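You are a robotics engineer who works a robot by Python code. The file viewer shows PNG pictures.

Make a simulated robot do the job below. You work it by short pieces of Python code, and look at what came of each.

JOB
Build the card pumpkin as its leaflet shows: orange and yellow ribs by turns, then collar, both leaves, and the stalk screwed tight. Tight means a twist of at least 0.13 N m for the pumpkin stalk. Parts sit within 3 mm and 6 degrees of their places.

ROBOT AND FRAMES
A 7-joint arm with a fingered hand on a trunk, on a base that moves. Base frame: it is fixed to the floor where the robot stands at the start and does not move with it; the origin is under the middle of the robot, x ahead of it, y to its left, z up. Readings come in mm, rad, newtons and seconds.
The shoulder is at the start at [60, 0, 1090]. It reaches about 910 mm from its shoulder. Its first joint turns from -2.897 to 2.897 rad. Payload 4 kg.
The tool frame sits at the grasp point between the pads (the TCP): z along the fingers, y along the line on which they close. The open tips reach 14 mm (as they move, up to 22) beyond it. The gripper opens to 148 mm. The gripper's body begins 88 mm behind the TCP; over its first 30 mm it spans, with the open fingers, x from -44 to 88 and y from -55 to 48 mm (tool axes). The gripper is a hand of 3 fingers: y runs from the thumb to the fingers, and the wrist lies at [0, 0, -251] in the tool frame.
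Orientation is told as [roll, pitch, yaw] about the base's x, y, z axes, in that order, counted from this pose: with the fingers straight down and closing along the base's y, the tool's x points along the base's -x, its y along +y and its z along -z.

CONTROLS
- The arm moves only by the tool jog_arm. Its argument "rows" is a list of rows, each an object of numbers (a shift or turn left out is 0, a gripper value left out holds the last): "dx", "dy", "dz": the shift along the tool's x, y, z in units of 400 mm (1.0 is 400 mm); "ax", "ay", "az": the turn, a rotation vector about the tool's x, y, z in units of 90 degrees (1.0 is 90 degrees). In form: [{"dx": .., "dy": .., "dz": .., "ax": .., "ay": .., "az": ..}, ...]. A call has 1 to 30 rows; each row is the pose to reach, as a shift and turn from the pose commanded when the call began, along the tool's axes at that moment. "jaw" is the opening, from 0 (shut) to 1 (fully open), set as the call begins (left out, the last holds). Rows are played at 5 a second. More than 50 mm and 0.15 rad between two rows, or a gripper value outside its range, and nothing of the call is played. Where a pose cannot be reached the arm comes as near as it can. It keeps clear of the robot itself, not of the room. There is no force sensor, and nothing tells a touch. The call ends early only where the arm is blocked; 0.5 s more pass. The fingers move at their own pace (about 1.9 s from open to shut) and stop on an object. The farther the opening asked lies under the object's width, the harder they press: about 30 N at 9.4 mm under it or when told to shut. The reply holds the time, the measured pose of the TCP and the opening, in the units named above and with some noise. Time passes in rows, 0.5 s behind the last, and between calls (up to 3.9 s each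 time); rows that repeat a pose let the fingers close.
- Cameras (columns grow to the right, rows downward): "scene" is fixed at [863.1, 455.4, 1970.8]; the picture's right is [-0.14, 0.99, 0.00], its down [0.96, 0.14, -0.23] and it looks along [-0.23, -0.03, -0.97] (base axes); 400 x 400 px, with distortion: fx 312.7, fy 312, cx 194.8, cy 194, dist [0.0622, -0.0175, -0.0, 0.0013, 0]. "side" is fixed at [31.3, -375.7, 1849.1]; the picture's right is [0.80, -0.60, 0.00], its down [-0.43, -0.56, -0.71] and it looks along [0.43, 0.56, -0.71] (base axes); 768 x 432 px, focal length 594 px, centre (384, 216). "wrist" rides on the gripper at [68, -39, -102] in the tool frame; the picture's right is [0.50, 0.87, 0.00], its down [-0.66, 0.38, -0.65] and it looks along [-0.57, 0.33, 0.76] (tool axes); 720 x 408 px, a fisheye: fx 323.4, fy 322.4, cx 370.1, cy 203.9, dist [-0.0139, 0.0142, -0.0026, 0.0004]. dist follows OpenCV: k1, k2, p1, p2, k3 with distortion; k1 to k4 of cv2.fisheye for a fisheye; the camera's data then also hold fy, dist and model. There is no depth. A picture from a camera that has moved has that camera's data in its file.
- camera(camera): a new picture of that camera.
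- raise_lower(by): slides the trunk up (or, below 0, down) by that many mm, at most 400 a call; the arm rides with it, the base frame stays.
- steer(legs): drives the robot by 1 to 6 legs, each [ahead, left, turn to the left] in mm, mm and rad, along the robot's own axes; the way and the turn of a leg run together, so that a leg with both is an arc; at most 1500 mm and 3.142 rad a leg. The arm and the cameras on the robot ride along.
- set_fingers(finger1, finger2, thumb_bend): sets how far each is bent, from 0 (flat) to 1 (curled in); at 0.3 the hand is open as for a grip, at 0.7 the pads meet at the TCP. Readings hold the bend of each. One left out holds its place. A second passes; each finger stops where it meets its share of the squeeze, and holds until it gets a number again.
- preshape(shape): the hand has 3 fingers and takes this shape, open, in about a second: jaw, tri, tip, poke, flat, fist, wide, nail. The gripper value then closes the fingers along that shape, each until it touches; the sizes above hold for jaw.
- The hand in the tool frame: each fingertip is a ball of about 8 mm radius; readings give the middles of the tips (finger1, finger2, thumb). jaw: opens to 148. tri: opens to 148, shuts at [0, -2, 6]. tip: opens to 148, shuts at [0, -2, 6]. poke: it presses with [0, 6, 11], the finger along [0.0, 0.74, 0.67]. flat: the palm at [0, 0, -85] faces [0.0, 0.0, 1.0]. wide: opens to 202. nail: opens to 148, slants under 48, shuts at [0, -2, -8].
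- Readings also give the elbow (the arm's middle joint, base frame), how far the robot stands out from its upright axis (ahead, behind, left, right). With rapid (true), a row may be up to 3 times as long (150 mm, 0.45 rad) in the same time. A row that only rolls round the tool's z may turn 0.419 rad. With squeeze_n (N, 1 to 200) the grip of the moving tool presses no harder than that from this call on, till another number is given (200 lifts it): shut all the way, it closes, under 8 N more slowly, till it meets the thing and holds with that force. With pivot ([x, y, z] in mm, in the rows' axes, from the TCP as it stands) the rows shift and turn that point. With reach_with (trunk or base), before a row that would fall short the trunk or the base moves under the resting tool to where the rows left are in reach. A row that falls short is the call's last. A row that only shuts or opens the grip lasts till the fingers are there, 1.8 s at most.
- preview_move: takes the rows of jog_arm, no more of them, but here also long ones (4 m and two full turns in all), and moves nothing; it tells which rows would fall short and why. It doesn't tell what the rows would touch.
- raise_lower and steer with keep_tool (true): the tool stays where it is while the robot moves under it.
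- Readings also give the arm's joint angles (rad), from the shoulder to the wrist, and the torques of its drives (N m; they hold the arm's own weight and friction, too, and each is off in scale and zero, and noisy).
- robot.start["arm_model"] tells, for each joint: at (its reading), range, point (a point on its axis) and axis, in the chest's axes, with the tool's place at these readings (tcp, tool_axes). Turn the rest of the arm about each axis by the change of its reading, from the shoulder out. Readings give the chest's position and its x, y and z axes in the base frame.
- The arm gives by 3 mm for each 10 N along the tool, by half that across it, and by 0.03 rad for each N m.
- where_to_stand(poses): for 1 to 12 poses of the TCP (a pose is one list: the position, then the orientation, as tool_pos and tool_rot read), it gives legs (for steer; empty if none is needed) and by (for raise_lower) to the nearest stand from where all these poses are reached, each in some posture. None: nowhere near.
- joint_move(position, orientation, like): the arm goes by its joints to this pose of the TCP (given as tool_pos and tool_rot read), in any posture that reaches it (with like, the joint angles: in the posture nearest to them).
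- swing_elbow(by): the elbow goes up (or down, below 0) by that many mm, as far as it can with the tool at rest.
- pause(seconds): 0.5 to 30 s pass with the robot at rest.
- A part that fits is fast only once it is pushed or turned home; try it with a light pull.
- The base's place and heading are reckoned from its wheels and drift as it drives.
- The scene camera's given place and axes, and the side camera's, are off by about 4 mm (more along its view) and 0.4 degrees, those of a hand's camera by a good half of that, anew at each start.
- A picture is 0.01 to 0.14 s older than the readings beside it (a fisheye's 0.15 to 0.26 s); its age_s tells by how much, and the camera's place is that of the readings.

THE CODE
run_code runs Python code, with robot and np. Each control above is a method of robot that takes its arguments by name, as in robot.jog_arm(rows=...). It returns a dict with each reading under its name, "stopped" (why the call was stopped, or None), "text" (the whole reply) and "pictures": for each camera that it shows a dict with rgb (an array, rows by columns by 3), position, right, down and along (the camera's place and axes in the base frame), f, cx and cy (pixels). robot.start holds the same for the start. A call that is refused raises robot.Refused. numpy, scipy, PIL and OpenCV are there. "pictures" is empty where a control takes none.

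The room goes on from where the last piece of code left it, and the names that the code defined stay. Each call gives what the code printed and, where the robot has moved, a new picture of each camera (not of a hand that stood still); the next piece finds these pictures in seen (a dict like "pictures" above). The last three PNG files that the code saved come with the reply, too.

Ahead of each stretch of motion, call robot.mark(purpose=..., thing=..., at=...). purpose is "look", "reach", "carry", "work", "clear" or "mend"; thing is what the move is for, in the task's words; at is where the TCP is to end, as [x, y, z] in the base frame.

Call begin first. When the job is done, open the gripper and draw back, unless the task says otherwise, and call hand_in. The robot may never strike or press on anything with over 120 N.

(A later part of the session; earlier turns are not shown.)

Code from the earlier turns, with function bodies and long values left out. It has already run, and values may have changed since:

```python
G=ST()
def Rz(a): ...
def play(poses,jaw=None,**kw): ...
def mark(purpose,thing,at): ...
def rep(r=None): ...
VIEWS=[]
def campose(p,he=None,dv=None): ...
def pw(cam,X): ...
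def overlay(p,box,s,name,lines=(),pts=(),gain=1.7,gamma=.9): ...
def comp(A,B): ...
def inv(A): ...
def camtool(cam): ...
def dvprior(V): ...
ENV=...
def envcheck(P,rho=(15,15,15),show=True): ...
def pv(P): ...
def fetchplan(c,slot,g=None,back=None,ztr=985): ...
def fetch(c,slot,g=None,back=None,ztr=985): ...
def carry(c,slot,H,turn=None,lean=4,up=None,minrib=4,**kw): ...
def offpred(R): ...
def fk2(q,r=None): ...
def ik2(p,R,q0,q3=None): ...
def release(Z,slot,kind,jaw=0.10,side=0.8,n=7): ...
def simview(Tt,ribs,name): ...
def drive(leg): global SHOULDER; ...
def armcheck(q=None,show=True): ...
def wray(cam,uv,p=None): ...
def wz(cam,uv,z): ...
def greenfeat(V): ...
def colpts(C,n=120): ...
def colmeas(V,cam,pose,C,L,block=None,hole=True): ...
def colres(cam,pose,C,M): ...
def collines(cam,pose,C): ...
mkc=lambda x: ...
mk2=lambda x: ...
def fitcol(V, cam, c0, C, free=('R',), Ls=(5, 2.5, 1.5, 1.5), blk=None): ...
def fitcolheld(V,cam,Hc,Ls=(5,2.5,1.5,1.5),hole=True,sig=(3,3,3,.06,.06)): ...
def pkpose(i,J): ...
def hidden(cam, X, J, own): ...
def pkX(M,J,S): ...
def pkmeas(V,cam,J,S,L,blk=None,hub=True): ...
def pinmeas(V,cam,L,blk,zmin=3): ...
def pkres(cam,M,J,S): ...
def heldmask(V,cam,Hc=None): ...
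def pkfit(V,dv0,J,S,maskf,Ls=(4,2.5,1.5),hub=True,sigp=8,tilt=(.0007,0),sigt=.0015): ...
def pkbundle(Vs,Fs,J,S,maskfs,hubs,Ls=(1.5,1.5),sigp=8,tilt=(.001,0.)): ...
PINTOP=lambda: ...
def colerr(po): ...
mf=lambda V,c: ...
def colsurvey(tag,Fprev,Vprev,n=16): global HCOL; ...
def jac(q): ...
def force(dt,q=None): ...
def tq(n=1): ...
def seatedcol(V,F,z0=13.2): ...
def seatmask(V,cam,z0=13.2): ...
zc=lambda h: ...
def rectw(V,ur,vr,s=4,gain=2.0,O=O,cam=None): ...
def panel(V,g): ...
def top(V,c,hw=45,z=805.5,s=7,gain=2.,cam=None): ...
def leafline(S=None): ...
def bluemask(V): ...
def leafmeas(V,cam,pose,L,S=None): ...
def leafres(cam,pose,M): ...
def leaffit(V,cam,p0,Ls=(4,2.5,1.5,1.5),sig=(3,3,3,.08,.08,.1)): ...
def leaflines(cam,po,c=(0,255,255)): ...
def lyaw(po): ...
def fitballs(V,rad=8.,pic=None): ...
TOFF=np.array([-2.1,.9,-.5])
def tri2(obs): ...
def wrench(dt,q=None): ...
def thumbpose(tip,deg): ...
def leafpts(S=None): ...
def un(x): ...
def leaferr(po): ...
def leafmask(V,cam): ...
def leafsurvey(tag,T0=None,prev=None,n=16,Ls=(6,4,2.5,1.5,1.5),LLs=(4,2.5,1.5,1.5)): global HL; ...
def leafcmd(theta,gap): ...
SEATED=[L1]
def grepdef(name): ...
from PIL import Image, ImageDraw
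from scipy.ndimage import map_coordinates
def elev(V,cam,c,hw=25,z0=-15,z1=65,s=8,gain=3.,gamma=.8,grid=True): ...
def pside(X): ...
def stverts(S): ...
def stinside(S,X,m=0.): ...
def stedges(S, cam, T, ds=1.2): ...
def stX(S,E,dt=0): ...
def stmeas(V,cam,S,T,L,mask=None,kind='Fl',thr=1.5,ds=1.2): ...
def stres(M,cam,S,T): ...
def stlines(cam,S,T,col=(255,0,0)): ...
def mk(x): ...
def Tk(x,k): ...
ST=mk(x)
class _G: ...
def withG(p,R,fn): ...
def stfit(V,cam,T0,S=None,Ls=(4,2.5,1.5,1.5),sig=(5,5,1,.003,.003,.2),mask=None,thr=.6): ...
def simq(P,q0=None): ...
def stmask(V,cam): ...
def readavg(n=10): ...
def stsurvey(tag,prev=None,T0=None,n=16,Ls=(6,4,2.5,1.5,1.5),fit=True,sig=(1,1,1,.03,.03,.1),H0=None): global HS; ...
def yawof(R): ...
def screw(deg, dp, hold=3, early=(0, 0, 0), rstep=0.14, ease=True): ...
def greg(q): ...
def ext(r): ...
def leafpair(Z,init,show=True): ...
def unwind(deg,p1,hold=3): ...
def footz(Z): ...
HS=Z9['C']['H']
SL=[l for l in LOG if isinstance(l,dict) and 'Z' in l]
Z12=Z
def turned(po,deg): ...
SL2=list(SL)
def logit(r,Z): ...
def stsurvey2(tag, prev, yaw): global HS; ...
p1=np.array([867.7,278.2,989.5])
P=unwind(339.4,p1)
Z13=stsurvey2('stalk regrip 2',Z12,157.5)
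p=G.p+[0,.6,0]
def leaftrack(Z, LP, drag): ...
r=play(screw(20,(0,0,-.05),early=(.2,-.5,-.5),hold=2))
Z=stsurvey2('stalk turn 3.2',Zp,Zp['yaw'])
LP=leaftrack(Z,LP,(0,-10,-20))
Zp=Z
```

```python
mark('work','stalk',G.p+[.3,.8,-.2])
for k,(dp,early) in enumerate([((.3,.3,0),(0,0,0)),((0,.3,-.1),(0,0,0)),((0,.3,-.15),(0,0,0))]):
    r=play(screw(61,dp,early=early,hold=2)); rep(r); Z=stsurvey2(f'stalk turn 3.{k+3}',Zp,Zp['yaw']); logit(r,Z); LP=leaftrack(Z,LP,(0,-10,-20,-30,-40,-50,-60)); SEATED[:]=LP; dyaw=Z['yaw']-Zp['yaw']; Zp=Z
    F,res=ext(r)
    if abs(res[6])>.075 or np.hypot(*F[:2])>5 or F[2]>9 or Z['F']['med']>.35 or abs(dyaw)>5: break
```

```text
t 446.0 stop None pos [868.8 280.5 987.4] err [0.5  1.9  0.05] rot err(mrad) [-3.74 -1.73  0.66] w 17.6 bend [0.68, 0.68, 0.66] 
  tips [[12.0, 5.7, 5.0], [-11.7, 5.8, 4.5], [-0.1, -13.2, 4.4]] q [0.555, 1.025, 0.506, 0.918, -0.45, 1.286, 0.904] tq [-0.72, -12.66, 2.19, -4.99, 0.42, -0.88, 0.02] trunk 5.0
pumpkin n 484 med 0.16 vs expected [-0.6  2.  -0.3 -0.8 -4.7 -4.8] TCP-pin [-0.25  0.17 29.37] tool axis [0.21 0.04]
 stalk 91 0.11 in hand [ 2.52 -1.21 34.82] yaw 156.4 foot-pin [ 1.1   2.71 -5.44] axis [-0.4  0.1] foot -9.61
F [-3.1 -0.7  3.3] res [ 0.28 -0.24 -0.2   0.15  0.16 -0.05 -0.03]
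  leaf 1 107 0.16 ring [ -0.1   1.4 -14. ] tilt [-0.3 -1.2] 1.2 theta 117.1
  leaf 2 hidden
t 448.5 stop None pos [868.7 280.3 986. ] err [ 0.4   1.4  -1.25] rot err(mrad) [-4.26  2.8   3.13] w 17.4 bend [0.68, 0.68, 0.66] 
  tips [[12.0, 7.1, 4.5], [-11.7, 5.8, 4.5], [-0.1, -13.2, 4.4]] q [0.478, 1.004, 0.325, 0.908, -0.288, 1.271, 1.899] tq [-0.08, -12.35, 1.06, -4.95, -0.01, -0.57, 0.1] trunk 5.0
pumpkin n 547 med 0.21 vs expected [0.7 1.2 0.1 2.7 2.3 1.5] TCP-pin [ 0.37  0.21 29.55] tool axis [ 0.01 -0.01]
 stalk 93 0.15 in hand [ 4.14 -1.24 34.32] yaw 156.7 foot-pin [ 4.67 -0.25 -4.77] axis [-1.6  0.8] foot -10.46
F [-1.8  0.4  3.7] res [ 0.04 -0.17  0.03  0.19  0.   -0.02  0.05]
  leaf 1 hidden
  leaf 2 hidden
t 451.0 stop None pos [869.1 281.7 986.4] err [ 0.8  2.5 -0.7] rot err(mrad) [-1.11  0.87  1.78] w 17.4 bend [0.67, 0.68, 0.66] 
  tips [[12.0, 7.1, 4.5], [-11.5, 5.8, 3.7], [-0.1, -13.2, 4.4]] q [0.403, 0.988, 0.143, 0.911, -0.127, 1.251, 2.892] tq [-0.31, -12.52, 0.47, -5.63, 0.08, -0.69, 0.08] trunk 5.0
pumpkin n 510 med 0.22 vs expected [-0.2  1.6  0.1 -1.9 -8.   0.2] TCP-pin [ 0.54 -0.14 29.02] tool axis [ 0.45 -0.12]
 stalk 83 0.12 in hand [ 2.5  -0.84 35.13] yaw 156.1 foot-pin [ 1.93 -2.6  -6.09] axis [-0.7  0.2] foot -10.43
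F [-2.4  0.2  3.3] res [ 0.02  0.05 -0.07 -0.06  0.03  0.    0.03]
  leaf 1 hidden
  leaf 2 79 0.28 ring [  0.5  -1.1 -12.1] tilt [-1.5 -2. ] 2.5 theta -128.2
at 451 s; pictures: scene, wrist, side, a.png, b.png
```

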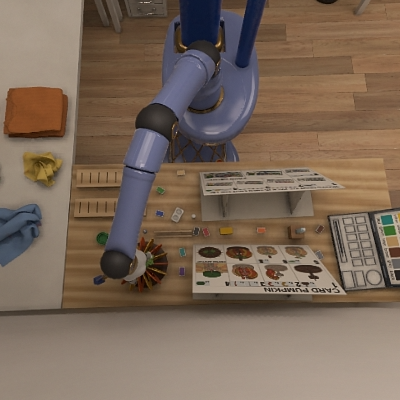

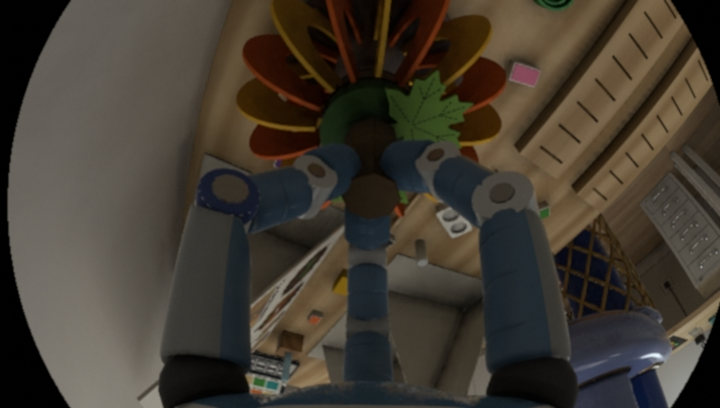

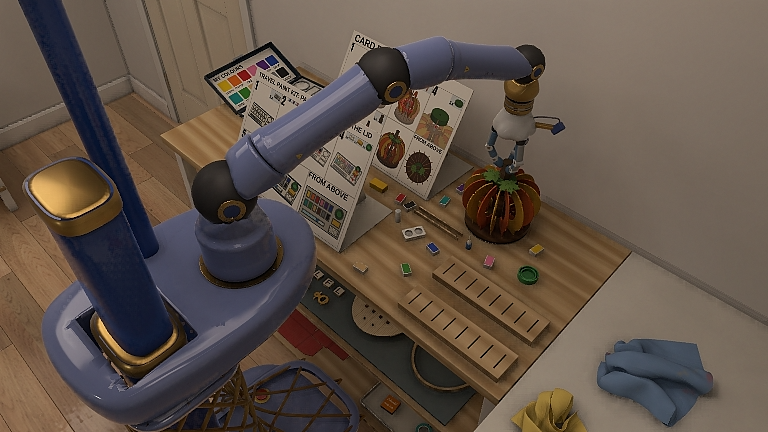

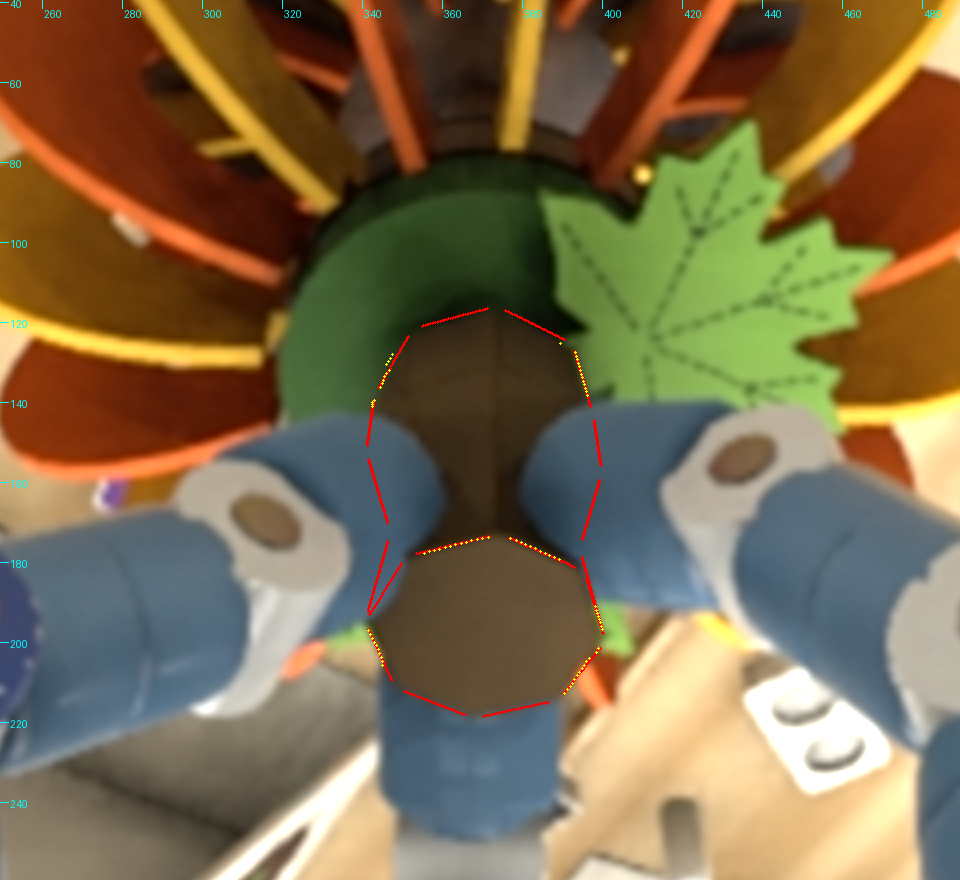

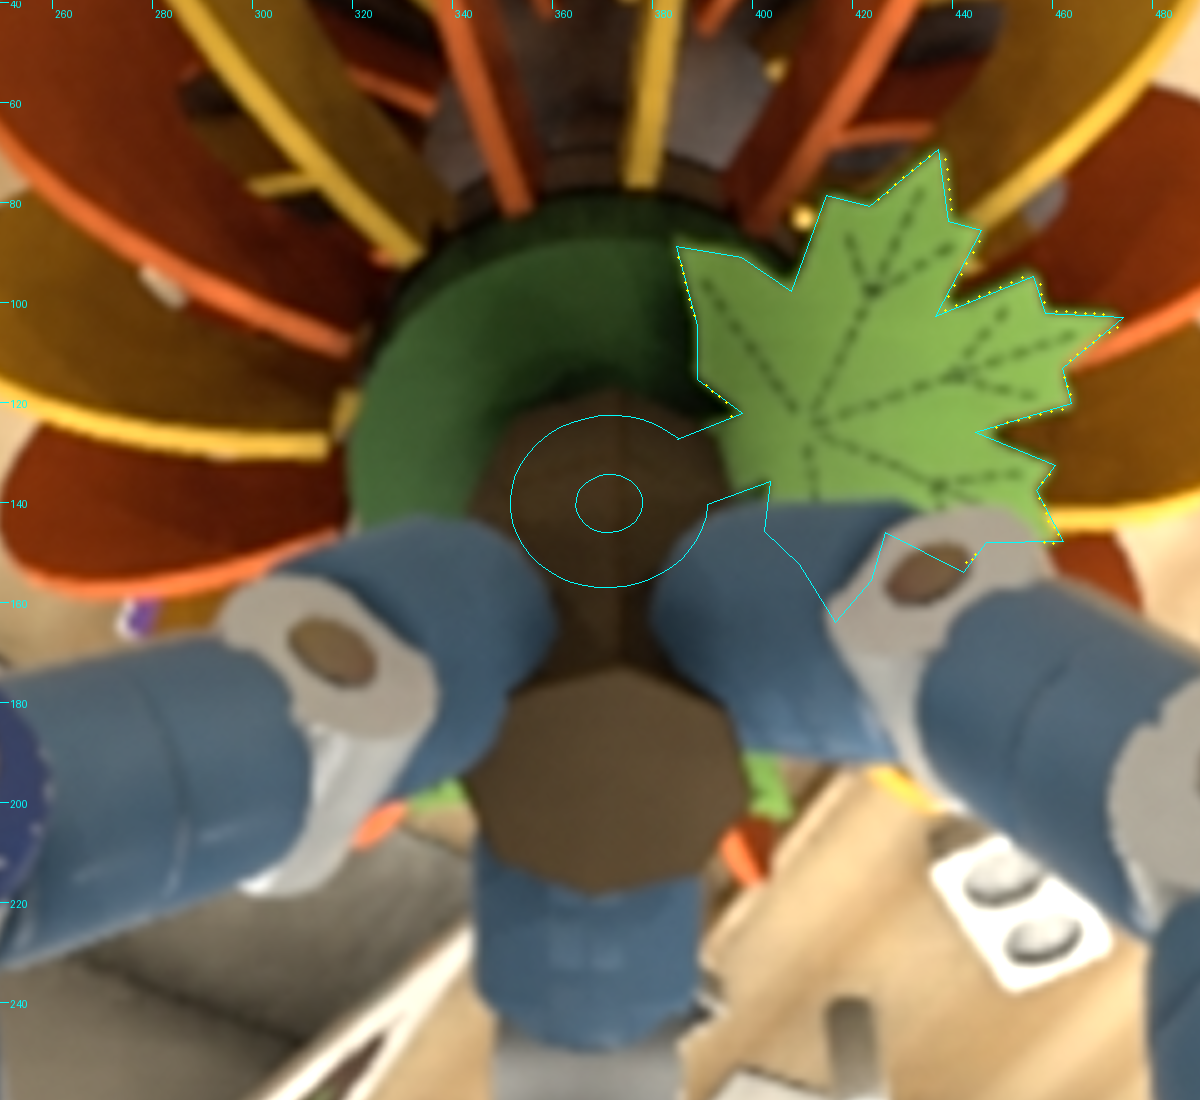

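```python
print(G.p); p1=np.array([867.9,278.6,988.3]); P=unwind(315,p1); print(len(P),pv(P))
mark('reach','stalk',p1)
r=play(P,jaw=.22,squeeze_n=3); rep(r)
Z20=stsurvey2('stalk regrip 3',Zp,157.5); logit(r,Z20); LP=leaftrack(Z20,LP,(0,-10)); Zp=Z20
```

```text
[868.3 279.2 987.1]
21 every row is in reach
fingertips at the last pose, as now bent (base frame): [[857.0, 276.0, 982.0], [872.0, 294.0, 983.0], [880.0, 273.0, 983.0]]
t 456.2 stop None pos [868.9 281.9 986.6] err [ 1.   3.3 -1.7] rot err(mrad) [ 3.31 -3.88 -1.83] w 33.2 bend [0.62, 0.62, 0.61] 
  tips [[21.0, 11.8, 5.7], [-20.2, 11.8, 5.2], [-0.1, -23.8, 6.1]] q [0.728, 1.173, 1.028, 0.92, -0.92, 1.424, -2.29] tq [-0.62, -13.37, 3.88, -3.95, 0.01, -0.08, 0.06] trunk 5.0
pumpkin n 456 med 0.25 vs expected [ 0.5  1.2 -0.9  7.9  0.7 -1. ] TCP-pin [ 0.03 -0.3  29.92] tool axis [0.2  0.04]
 stalk 221 0.19 in hand [ 2.57 -1.66 35.46] yaw 155.2 foot-pin [-0.16 -3.31 -5.54] axis [-0.3  0.1] foot -10.26
F [-0.2 -0.2  0.5] res [-0.26  0.08 -0.12 -0.3  -0.04  0.04  0.01]
  leaf 1 hidden
  leaf 2 88 0.21 ring [  0.1  -1.1 -11.9] tilt [-1.  -2.7] 2.8 theta -128.5
at 456 s; pictures: scene, wrist, side, a.png, b.png
```

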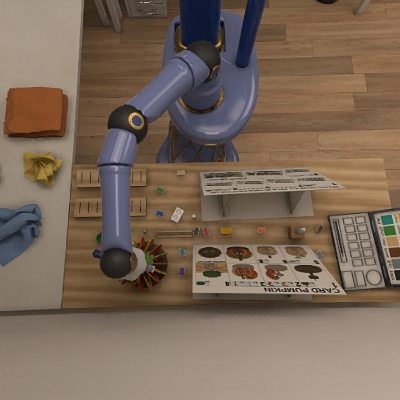

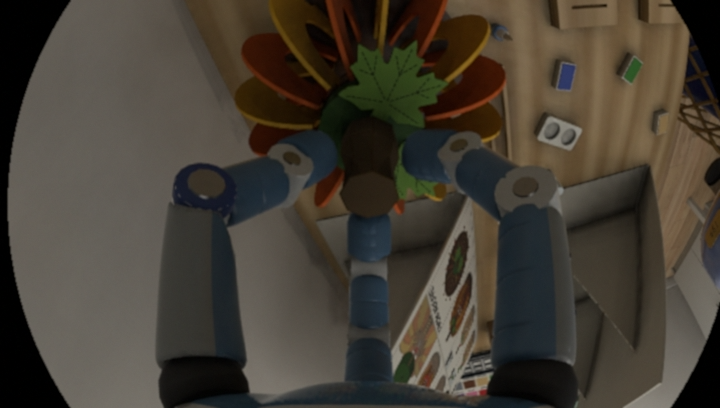

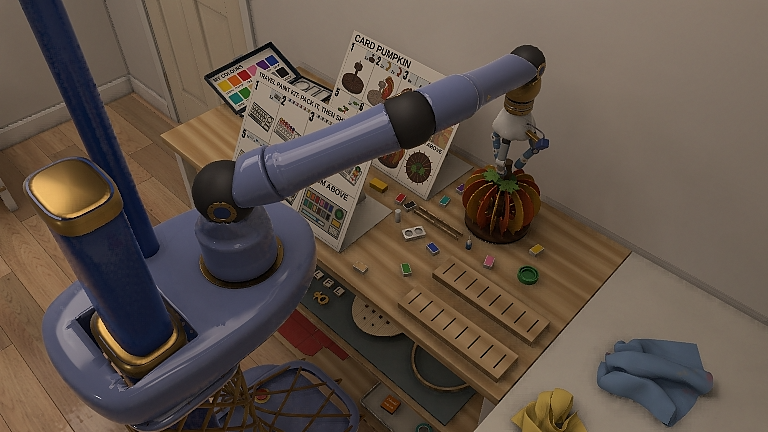

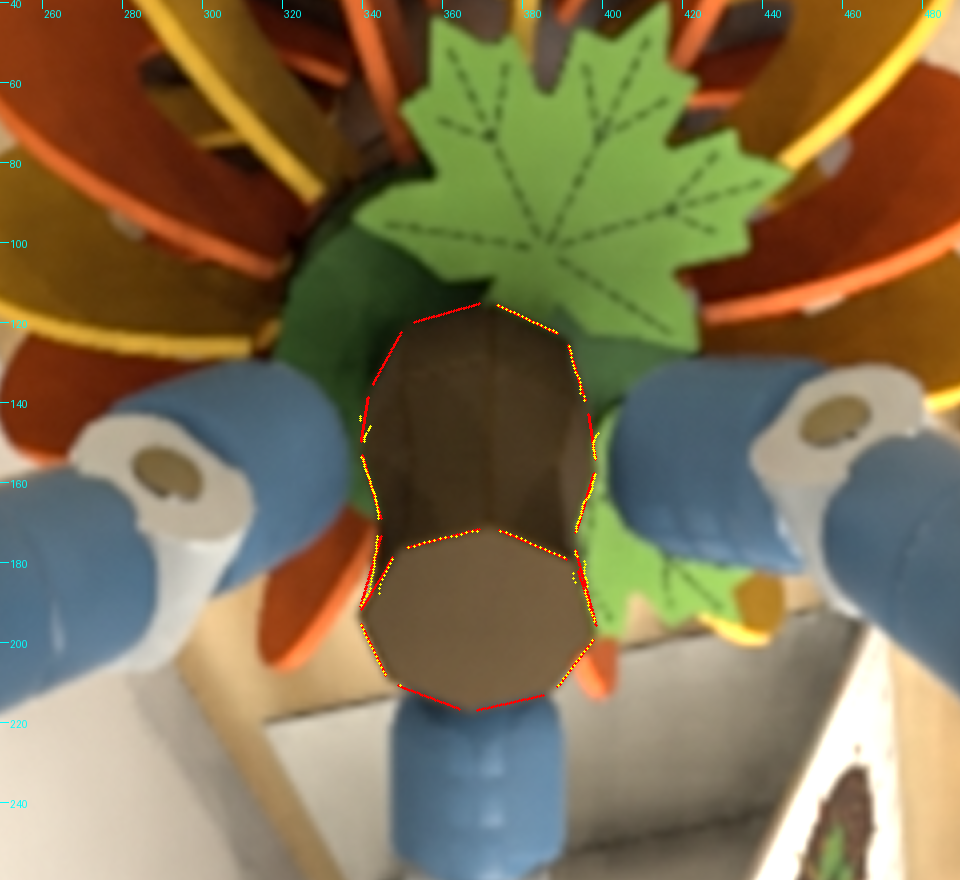

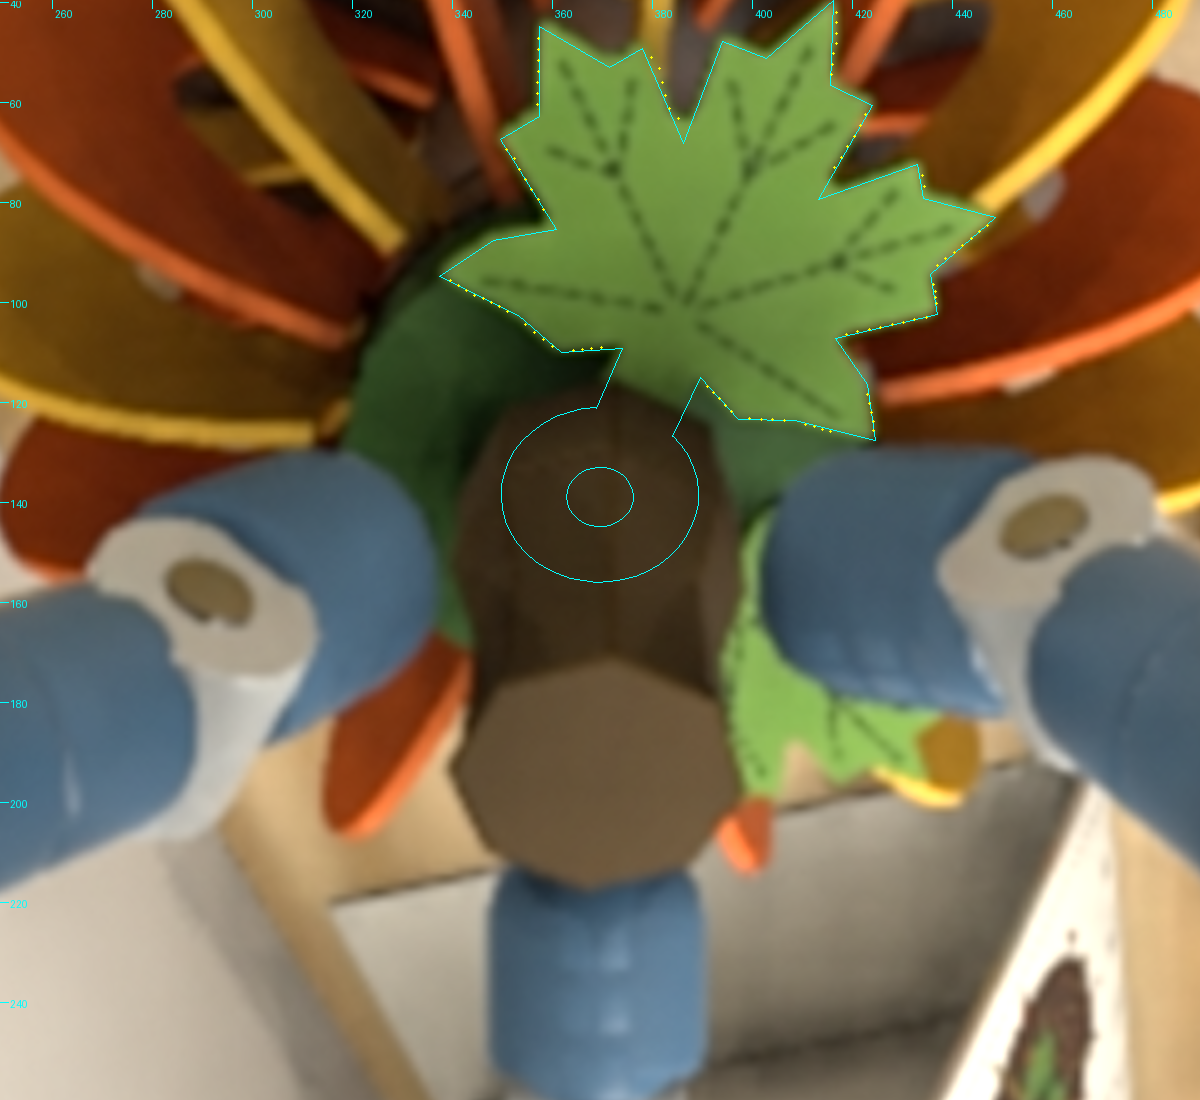

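```python
def baseyaw(Z):
    # the hand's heading seen against the ribs, less the heading told: grows when the pumpkin turns clockwise
    return (yawof(camtool(Z['F']['cam'])[1])-yawof(Z['V']['cmd'][1])+180)%360-180
print([round(baseyaw(l['Z']),2) for l in SL2])
mark('work','stalk',G.p+[0,0,-1.8])
p=G.p+[0,-.3,0]; r=play([(p,G.R)]*2,jaw=0,squeeze_n=15); F,res=ext(r); print(F,res,r['fingertips'])
def stretch(deg,tag,push=4.):
    global r,F,res,Z,Zp,LP
    e=np.clip([F[0]/8,F[1]/8,(F[2]-push)*.25],-1.1,1.1)
    r=play(screw(deg,(0,0,-deg/360),early=e,hold=2)); Z=stsurvey2(tag,Zp,Zp['yaw']); logit(r,Z); F,res=ext(r); LP=leaftrack(Z,LP,(0,-10,-20,-30,-40)); SEATED[:]=LP
    slip=Z['yaw']-Zp['yaw']; spin=baseyaw(Z)-baseyaw(Zp); Zp=Z
    print('>>',tag,'psi %.0f'%yawof(G.R),'q7',r['joint angles'][6],'twist %.3f'%res[6],'slip %.1f'%slip,'spin %.2f'%spin,'rho',np.hypot(*np.array(r['fingertips'])[:,:2].T).round(1))
    return res[6]>.075 or np.hypot(*F[:2])>5.5 or F[2]>9 or Z['F']['med']>.35 or abs(slip)>3 or abs(spin)>.9
for k in range(7):
    if stretch(45,f'stalk turn 4.{k}'): break
```

```text
[np.float64(-0.77), np.float64(-0.43), np.float64(-0.84), np.float64(-0.54), np.float64(-0.33), np.float64(-0.41), np.float64(-0.57), np.float64(-0.6), np.float64(-0.46), np.float64(-0.31), np.float64(-0.3), np.float64(-0.58), np.float64(-0.49), np.float64(-0.48), np.float64(-0.54)]
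[-0.3  0.4 -0.7] [-0.02  0.31  0.19 -0.18 -0.03  0.03 -0.03] [[15.1, 9.3, 5.3], [-13.9, 8.3, 5.4], [-0.1, -17.5, 5.2]]
pumpkin n 446 med 0.17 vs expected [ 0.5  2.9 -0.6 -3.3  2.4 -2.1] TCP-pin [ 0.1   0.36 27.74] tool axis [ 0.03 -0.29]
 stalk 123 0.16 in hand [ 1.91 -1.41 34.59] yaw 155.0 foot-pin [-1.63 -1.43 -6.85] axis [-0.1 -0.1] foot -10.04
F [ 3.7  0.1 -0.6] res [-0.21  0.21 -0.08 -0.4  -0.02  0.04  0.03]
  leaf 1 hidden
  leaf 2 106 0.11 ring [ -0.1  -1.1 -10.6] tilt [-1.2 -3.3] 3.5 theta -129.1
>> stalk turn 4.0 psi 7 q7 -1.527 twist 0.030 slip -0.2 spin -0.12 rho [16.4 16.2 17.5]
pumpkin n 418 med 0.14 vs expected [-0.3  1.2  0.9  2.6  1.8  5.3] TCP-pin [ 0.45  0.31 27.25] tool axis [-0.29 -0.08]
 stalk 144 0.25 in hand [ 2.26 -1.72 33.47] yaw 153.4 foot-pin [-2.56  0.32 -6.2 ] axis [-0.1  0. ] foot -10.01
F [4.1 0.1 2.3] res [ 0.   -0.16  0.11  0.3  -0.06 -0.01  0.05]
  leaf 1 116 0.17 ring [ -1.5   0.2 -13.6] tilt [0.1 0.4] 0.5 theta 117.3
  leaf 2 85 0.15 ring [ -0.5  -0.2 -10.8] tilt [-0.6 -2. ] 2.1 theta -129.4
>> stalk turn 4.1 psi -38 q7 -0.794 twist 0.050 slip -1.6 spin 0.30 rho [16.4 16.2 17.5]
pumpkin n 470 med 0.14 vs expected [-0.2  2.2  0.6 -3.2  1.3 -2.7] TCP-pin [ 0.72  0.26 27.46] tool axis [-0.34 -0.03]
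 stalk 139 0.24 in hand [ 2.23 -1.46 33.63] yaw 150.2 foot-pin [-1.18  2.29 -6.16] axis [-0.4  0.1] foot -10.02
F [ 1.7 -2.7  2.7] res [ 0.42 -0.11 -0.19 -0.02  0.22 -0.05 -0.  ]
  leaf 1 81 0.14 ring [ -0.7   0.3 -15.8] tilt [ 0.9 -0.5] 1.1 theta 117.2
  leaf 2 hidden
>> stalk turn 4.2 psi -83 q7 -0.047 twist -0.000 slip -3.1 spin -0.15 rho [16.4 16.2 17.5]
at 464 s; pictures: scene, wrist, side, a.png, b.png
```

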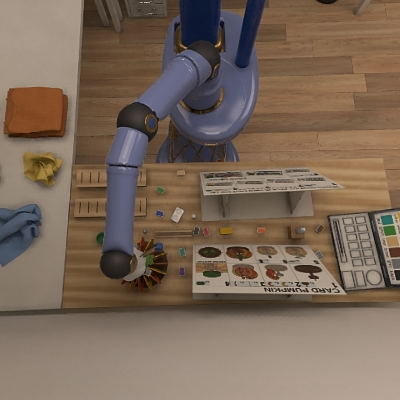

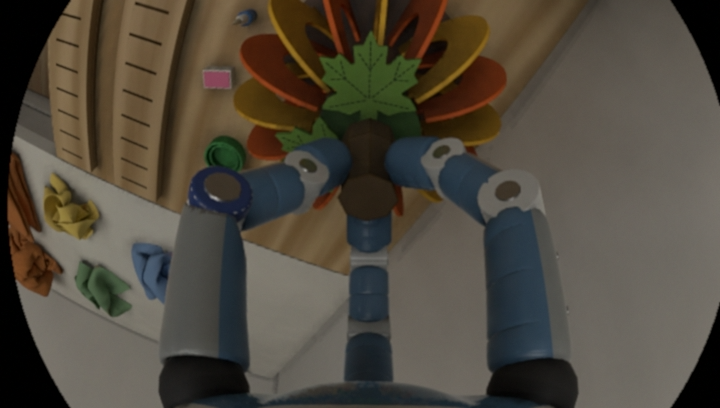

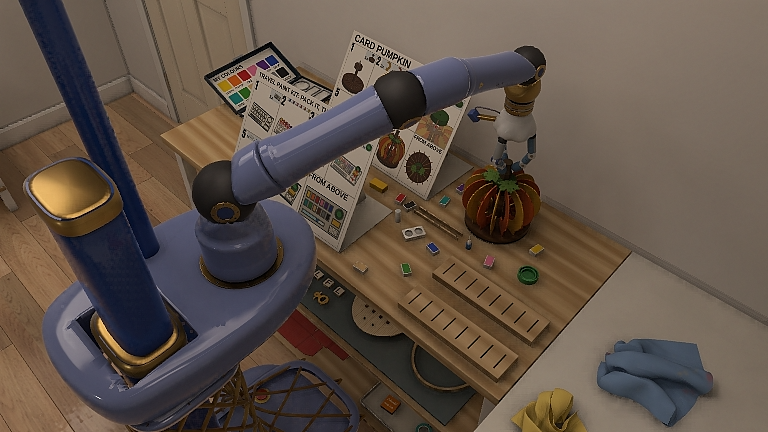

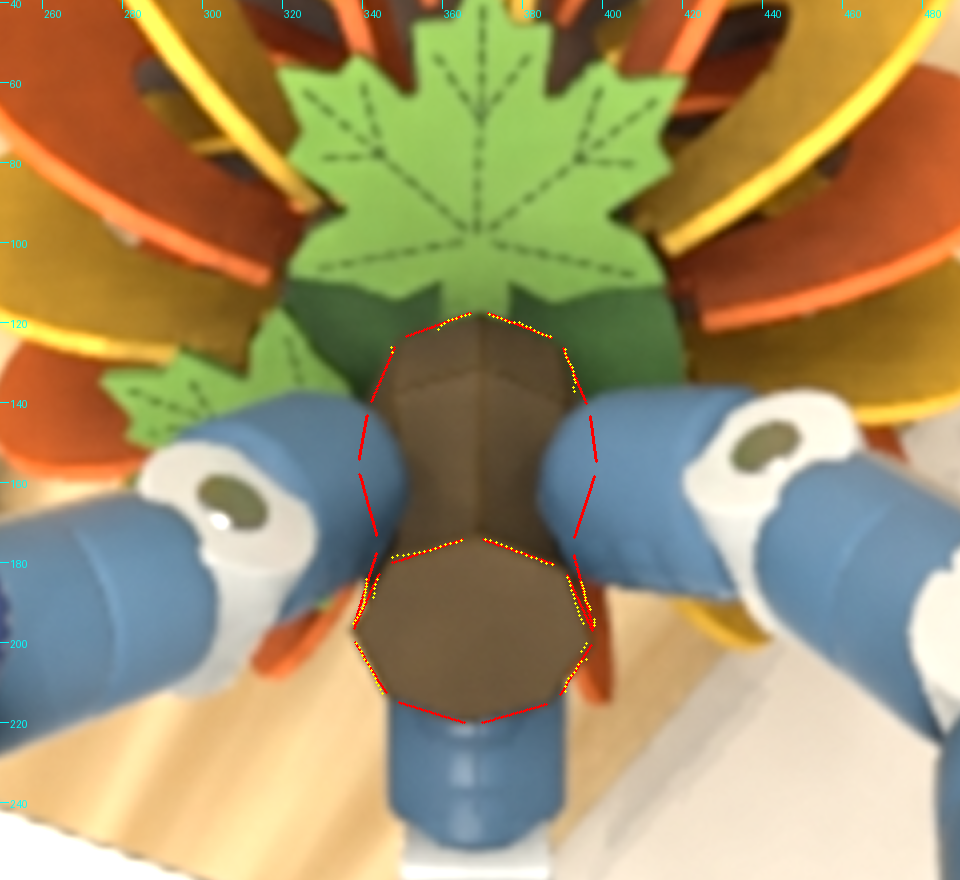

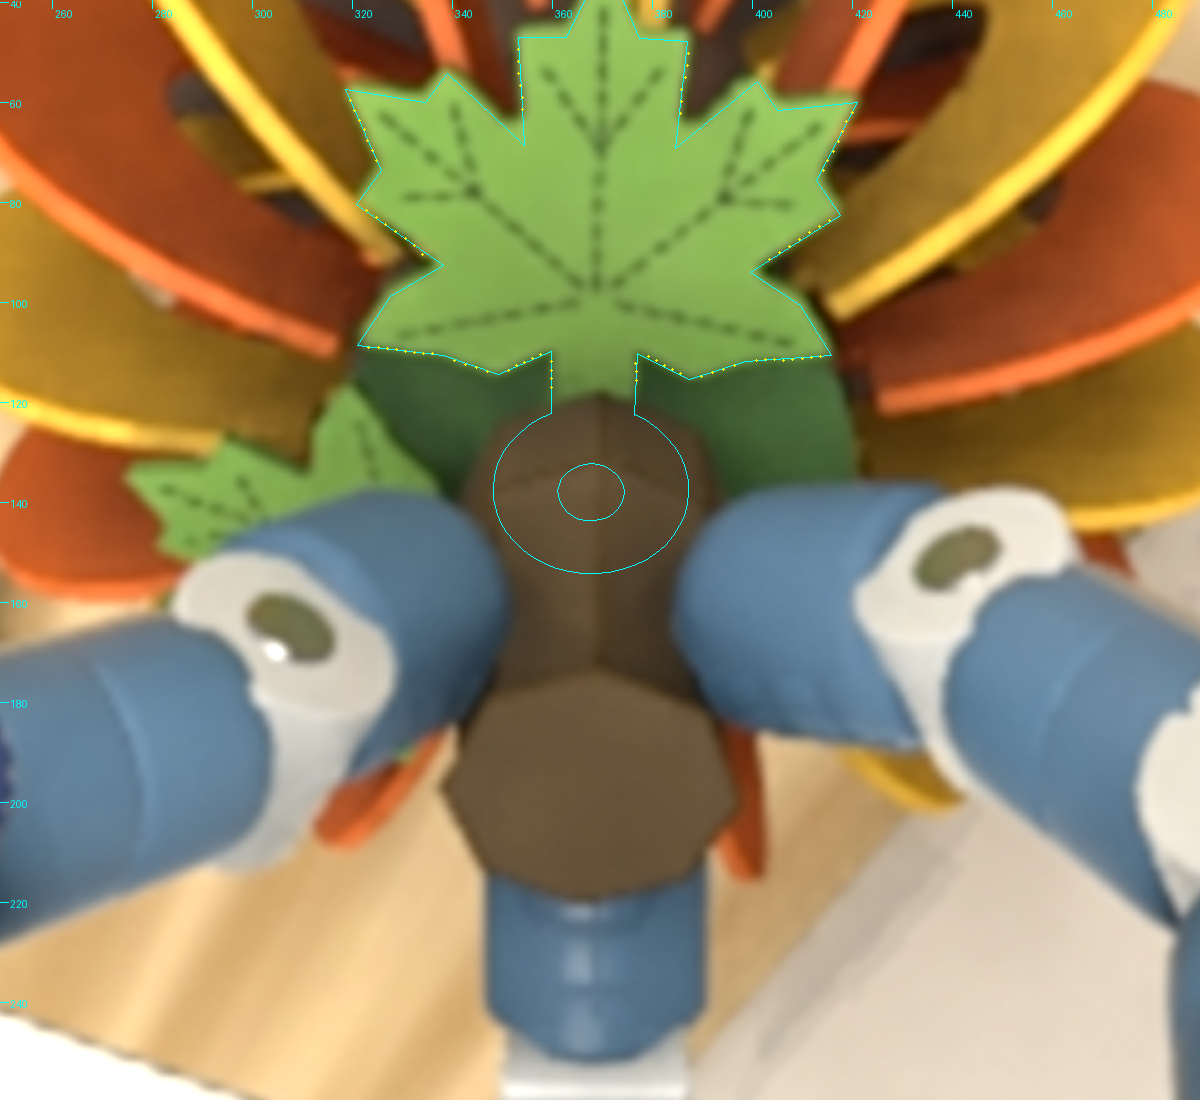

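```python
mark('work','stalk',G.p+[0,0,-.8])
def stretch(deg,tag,push=4.,smax=6):
    global r,F,res,Z,Zp,LP
    e=np.clip([F[0]/8,F[1]/8,(F[2]-push)*.25],-1.1,1.1)
    r=play(screw(deg,(0,0,-deg/360),early=e,hold=2)); Z=stsurvey2(tag,Zp,Zp['yaw']); logit(r,Z); F,res=ext(r); LP=leaftrack(Z,LP,(0,-10,-20,-30,-40)); SEATED[:]=LP
    slip=(Z['yaw']-Zp['yaw']+180)%360-180; spin=baseyaw(Z)-baseyaw(Zp); Zp=Z
    print('>>',tag,'psi %.0f'%yawof(G.R),'q7',r['joint angles'][6],'twist %.3f'%res[6],'slip %.1f'%slip,'spin %.2f'%spin,'rho',np.hypot(*np.array(r['fingertips'])[:,:2].T).round(1))
    return res[6]>.075 or np.hypot(*F[:2])>5.5 or F[2]>9 or Z['F']['med']>.35 or abs(slip)>smax or abs(spin)>.9
for k in range(3,7):
    if stretch(44,f'stalk turn 4.{k}'): break
```

```text
pumpkin n 470 med 0.15 vs expected [-0.5  1.2 -0.1 -0.1 -1.7 -2. ] TCP-pin [ 0.77 -0.41 26.91] tool axis [-0.17  0.21]
 stalk 136 0.20 in hand [ 2.1  -1.82 33.73] yaw 152.4 foot-pin [ 0.51  2.49 -6.8 ] axis [-0.3  0. ] foot -10.44
F [-2.8 -1.1  3.5] res [ 0.19 -0.46 -0.05  0.48  0.06 -0.06  0.02]
  leaf 1 124 0.15 ring [ -0.2   1.6 -13.4] tilt [-0.6 -0.5] 0.8 theta 117.4
  leaf 2 hidden
>> stalk turn 4.3 psi -127 q7 0.684 twist 0.020 slip 2.2 spin -0.12 rho [16.4 15.7 17.5]
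pumpkin n 527 med 0.17 vs expected [ 0.1  1.3  0.6  1.   1.3 -0.6] TCP-pin [ 0.55 -0.52 27.29] tool axis [-0.05  0.32]
 stalk 122 0.18 in hand [ 2.2  -1.7  33.86] yaw 154.2 foot-pin [ 2.45  1.67 -6.55] axis [-0.6  0. ] foot -10.50
F [-3.3 -1.   3.3] res [ 0.18 -0.24 -0.04  0.24  0.07 -0.04  0.01]
  leaf 1 63 0.16 ring [  0.1   0.9 -14.5] tilt [ 0.6 -0.9] 1.1 theta 116.7
  leaf 2 hidden
>> stalk turn 4.4 psi -171 q7 1.391 twist 0.010 slip 1.8 spin -0.03 rho [16.4 15.7 17.5]
pumpkin n 546 med 0.20 vs expected [-0.2  1.5 -0.2  1.7  2.3  3.1] TCP-pin [-0.15 -0.71 26.96] tool axis [0.06 0.36]
 stalk 132 0.25 in hand [ 4.29 -2.09 33.  ] yaw 155.1 foot-pin [ 4.58 -1.29 -6.04] axis [-1.8  1.1] foot -11.63
F [-2.6 -0.3  3.4] res [-0.16  0.02 -0.41 -0.15  0.07  0.01  0.01]
  leaf 1 hidden
  leaf 2 hidden
>> stalk turn 4.5 psi 145 q7 2.112 twist 0.010 slip 0.9 spin 0.18 rho [16.4 15.7 17.5]
pumpkin n 501 med 0.21 vs expected [-0.7  0.9  0.1  2.2 -2.4 -4.8] TCP-pin [-0.41 -0.68 26.77] tool axis [0.43 0.35]
 stalk 115 0.15 in hand [ 1.9  -1.39 34.04] yaw 154.7 foot-pin [ 1.55 -2.09 -7.27] axis [-0.4 -0.1] foot -10.86
F [-4.4  1.7  3. ] res [-0.06 -0.01  0.17  0.03 -0.08  0.    0.05]
  leaf 1 hidden
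  leaf 2 75 0.28 ring [  0.4  -1.2 -12.7] tilt [0.5 0.4] 0.6 theta -129.1
>> stalk turn 4.6 psi 101 q7 2.815 twist 0.050 slip -0.4 spin -0.28 rho [16.4 16.5 17.5]
at 473 s; pictures: scene, wrist, side, a.png, b.png
```

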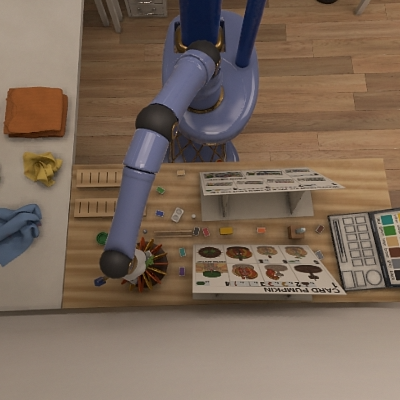

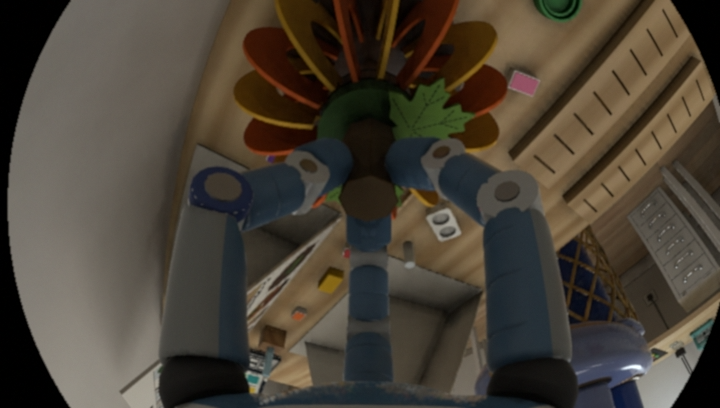

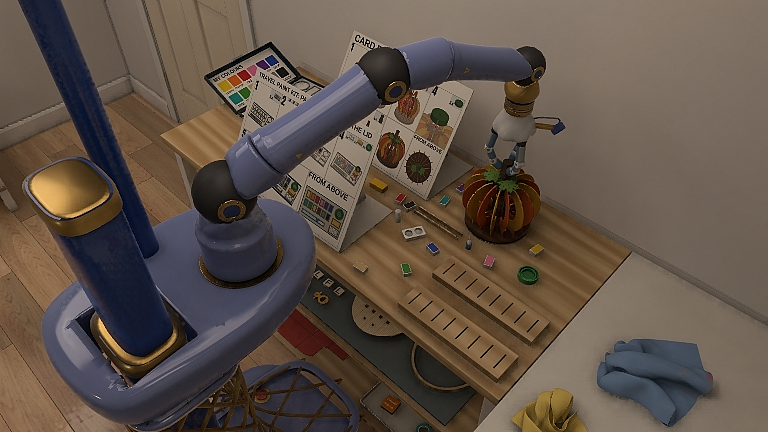

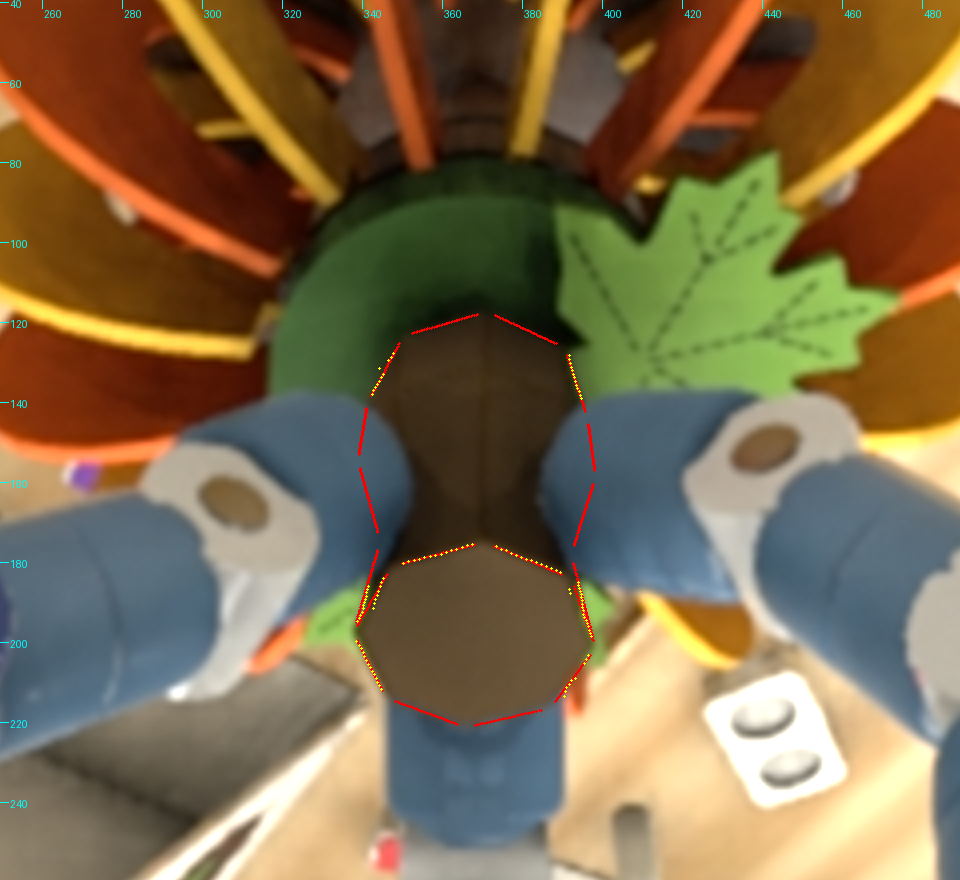

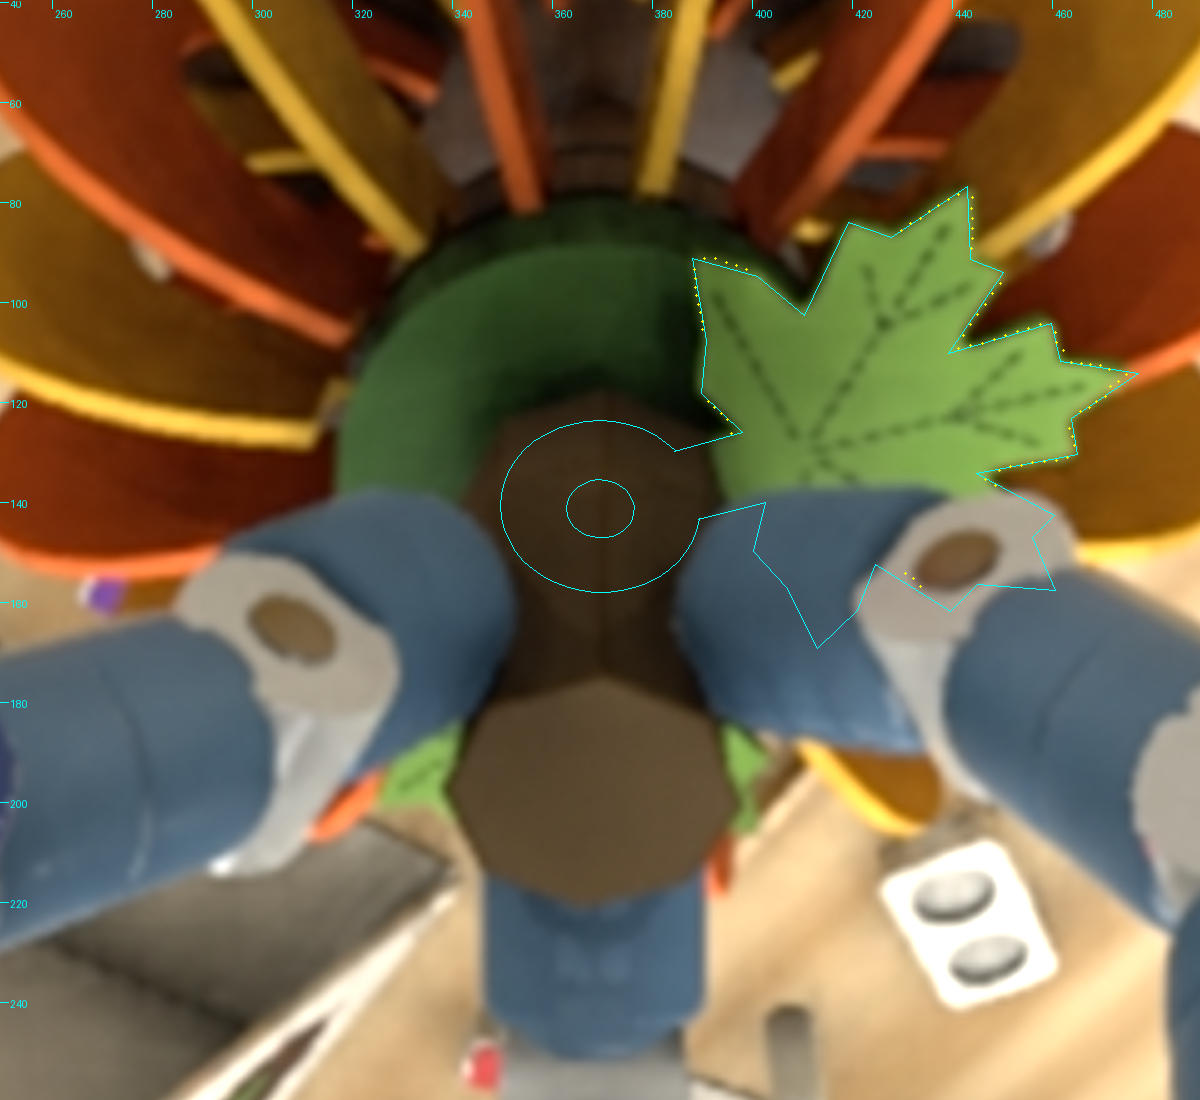

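```python
a_,uu,vv=ENV['pumpkin leaflet']; eu=uu/np.linalg.norm(uu); ev=vv/np.linalg.norm(vv)
def leafletview(V,cam,u0=0,u1=130,v0=0,v1=140,s=4):
    U,Vv_=np.meshgrid(np.arange(u1,u0,-1/s),np.arange(v1,v0,-1/s)); X=a_+U.reshape(-1,1)*ev+Vv_.reshape(-1,1)*eu; uv=pw(cam,X)
    return np.stack([map_coordinates(V['f32'][...,k],[uv[:,1],uv[:,0]],order=3) for k in range(3)],-1).reshape(*U.shape,3)
Xc=a_+57*ev+62*eu; cand=[]
for i,V in enumerate(VIEWS):
    if i<100: continue
    cam=campose(V,dv=dvprior(V)); c=(Xc-cam[0])@cam[1]
    if c[2]<0: continue
    uv=pw(cam,np.array([Xc,Xc+ev,Xc+eu])); 
    if 30<uv[0,0]<690 and 10<uv[0,1]<400: cand.append((np.linalg.svd(uv[1:]-uv[0])[1].min(),i))
cand.sort(reverse=True); print([(round(a,2),i,VIEWS[i]['tag']) for a,i in cand[:14]])
im=Image.new('RGB',(4*390,3*420))
for k,(a,i) in enumerate(cand[:12]):
    V=VIEWS[i]; t=Image.fromarray(np.clip(leafletview(V,campose(V,dv=dvprior(V)),s=3)*1.8,0,255).astype(np.uint8)); ImageDraw.Draw(t).text((3,3),str(i),fill=(0,0,255)); im.paste(t,(390*(k%4),420*(k//4)))
im.save('a.png')
```

```text
[(np.float64(0.51), 109, 'after drive 2'), (np.float64(0.45), 152, 'stalk turn 90'), (np.float64(0.38), 167, 'stalk turn 4.0'), (np.float64(0.38), 160, 'stalk turn 3.0'), (np.float64(0.29), 111, 'collar pre'), (np.float64(0.28), 110, 'collar high'), (np.float64(0.26), 135, 'leaf1 released'), (np.float64(0.26), 133, 'leaf1 trim'), (np.float64(0.26), 132, 'leaf1 hover'), (np.float64(0.26), 134, 'leaf1 on pin'), (np.float64(0.23), 166, 'stalk regrip 3'), (np.float64(0.17), 147, 'stalk hover'), (np.float64(0.17), 146, 'stalk hover'), (np.float64(0.16), 159, 'stalk regrip 2')]
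at 473 s; pictures: a.png
```

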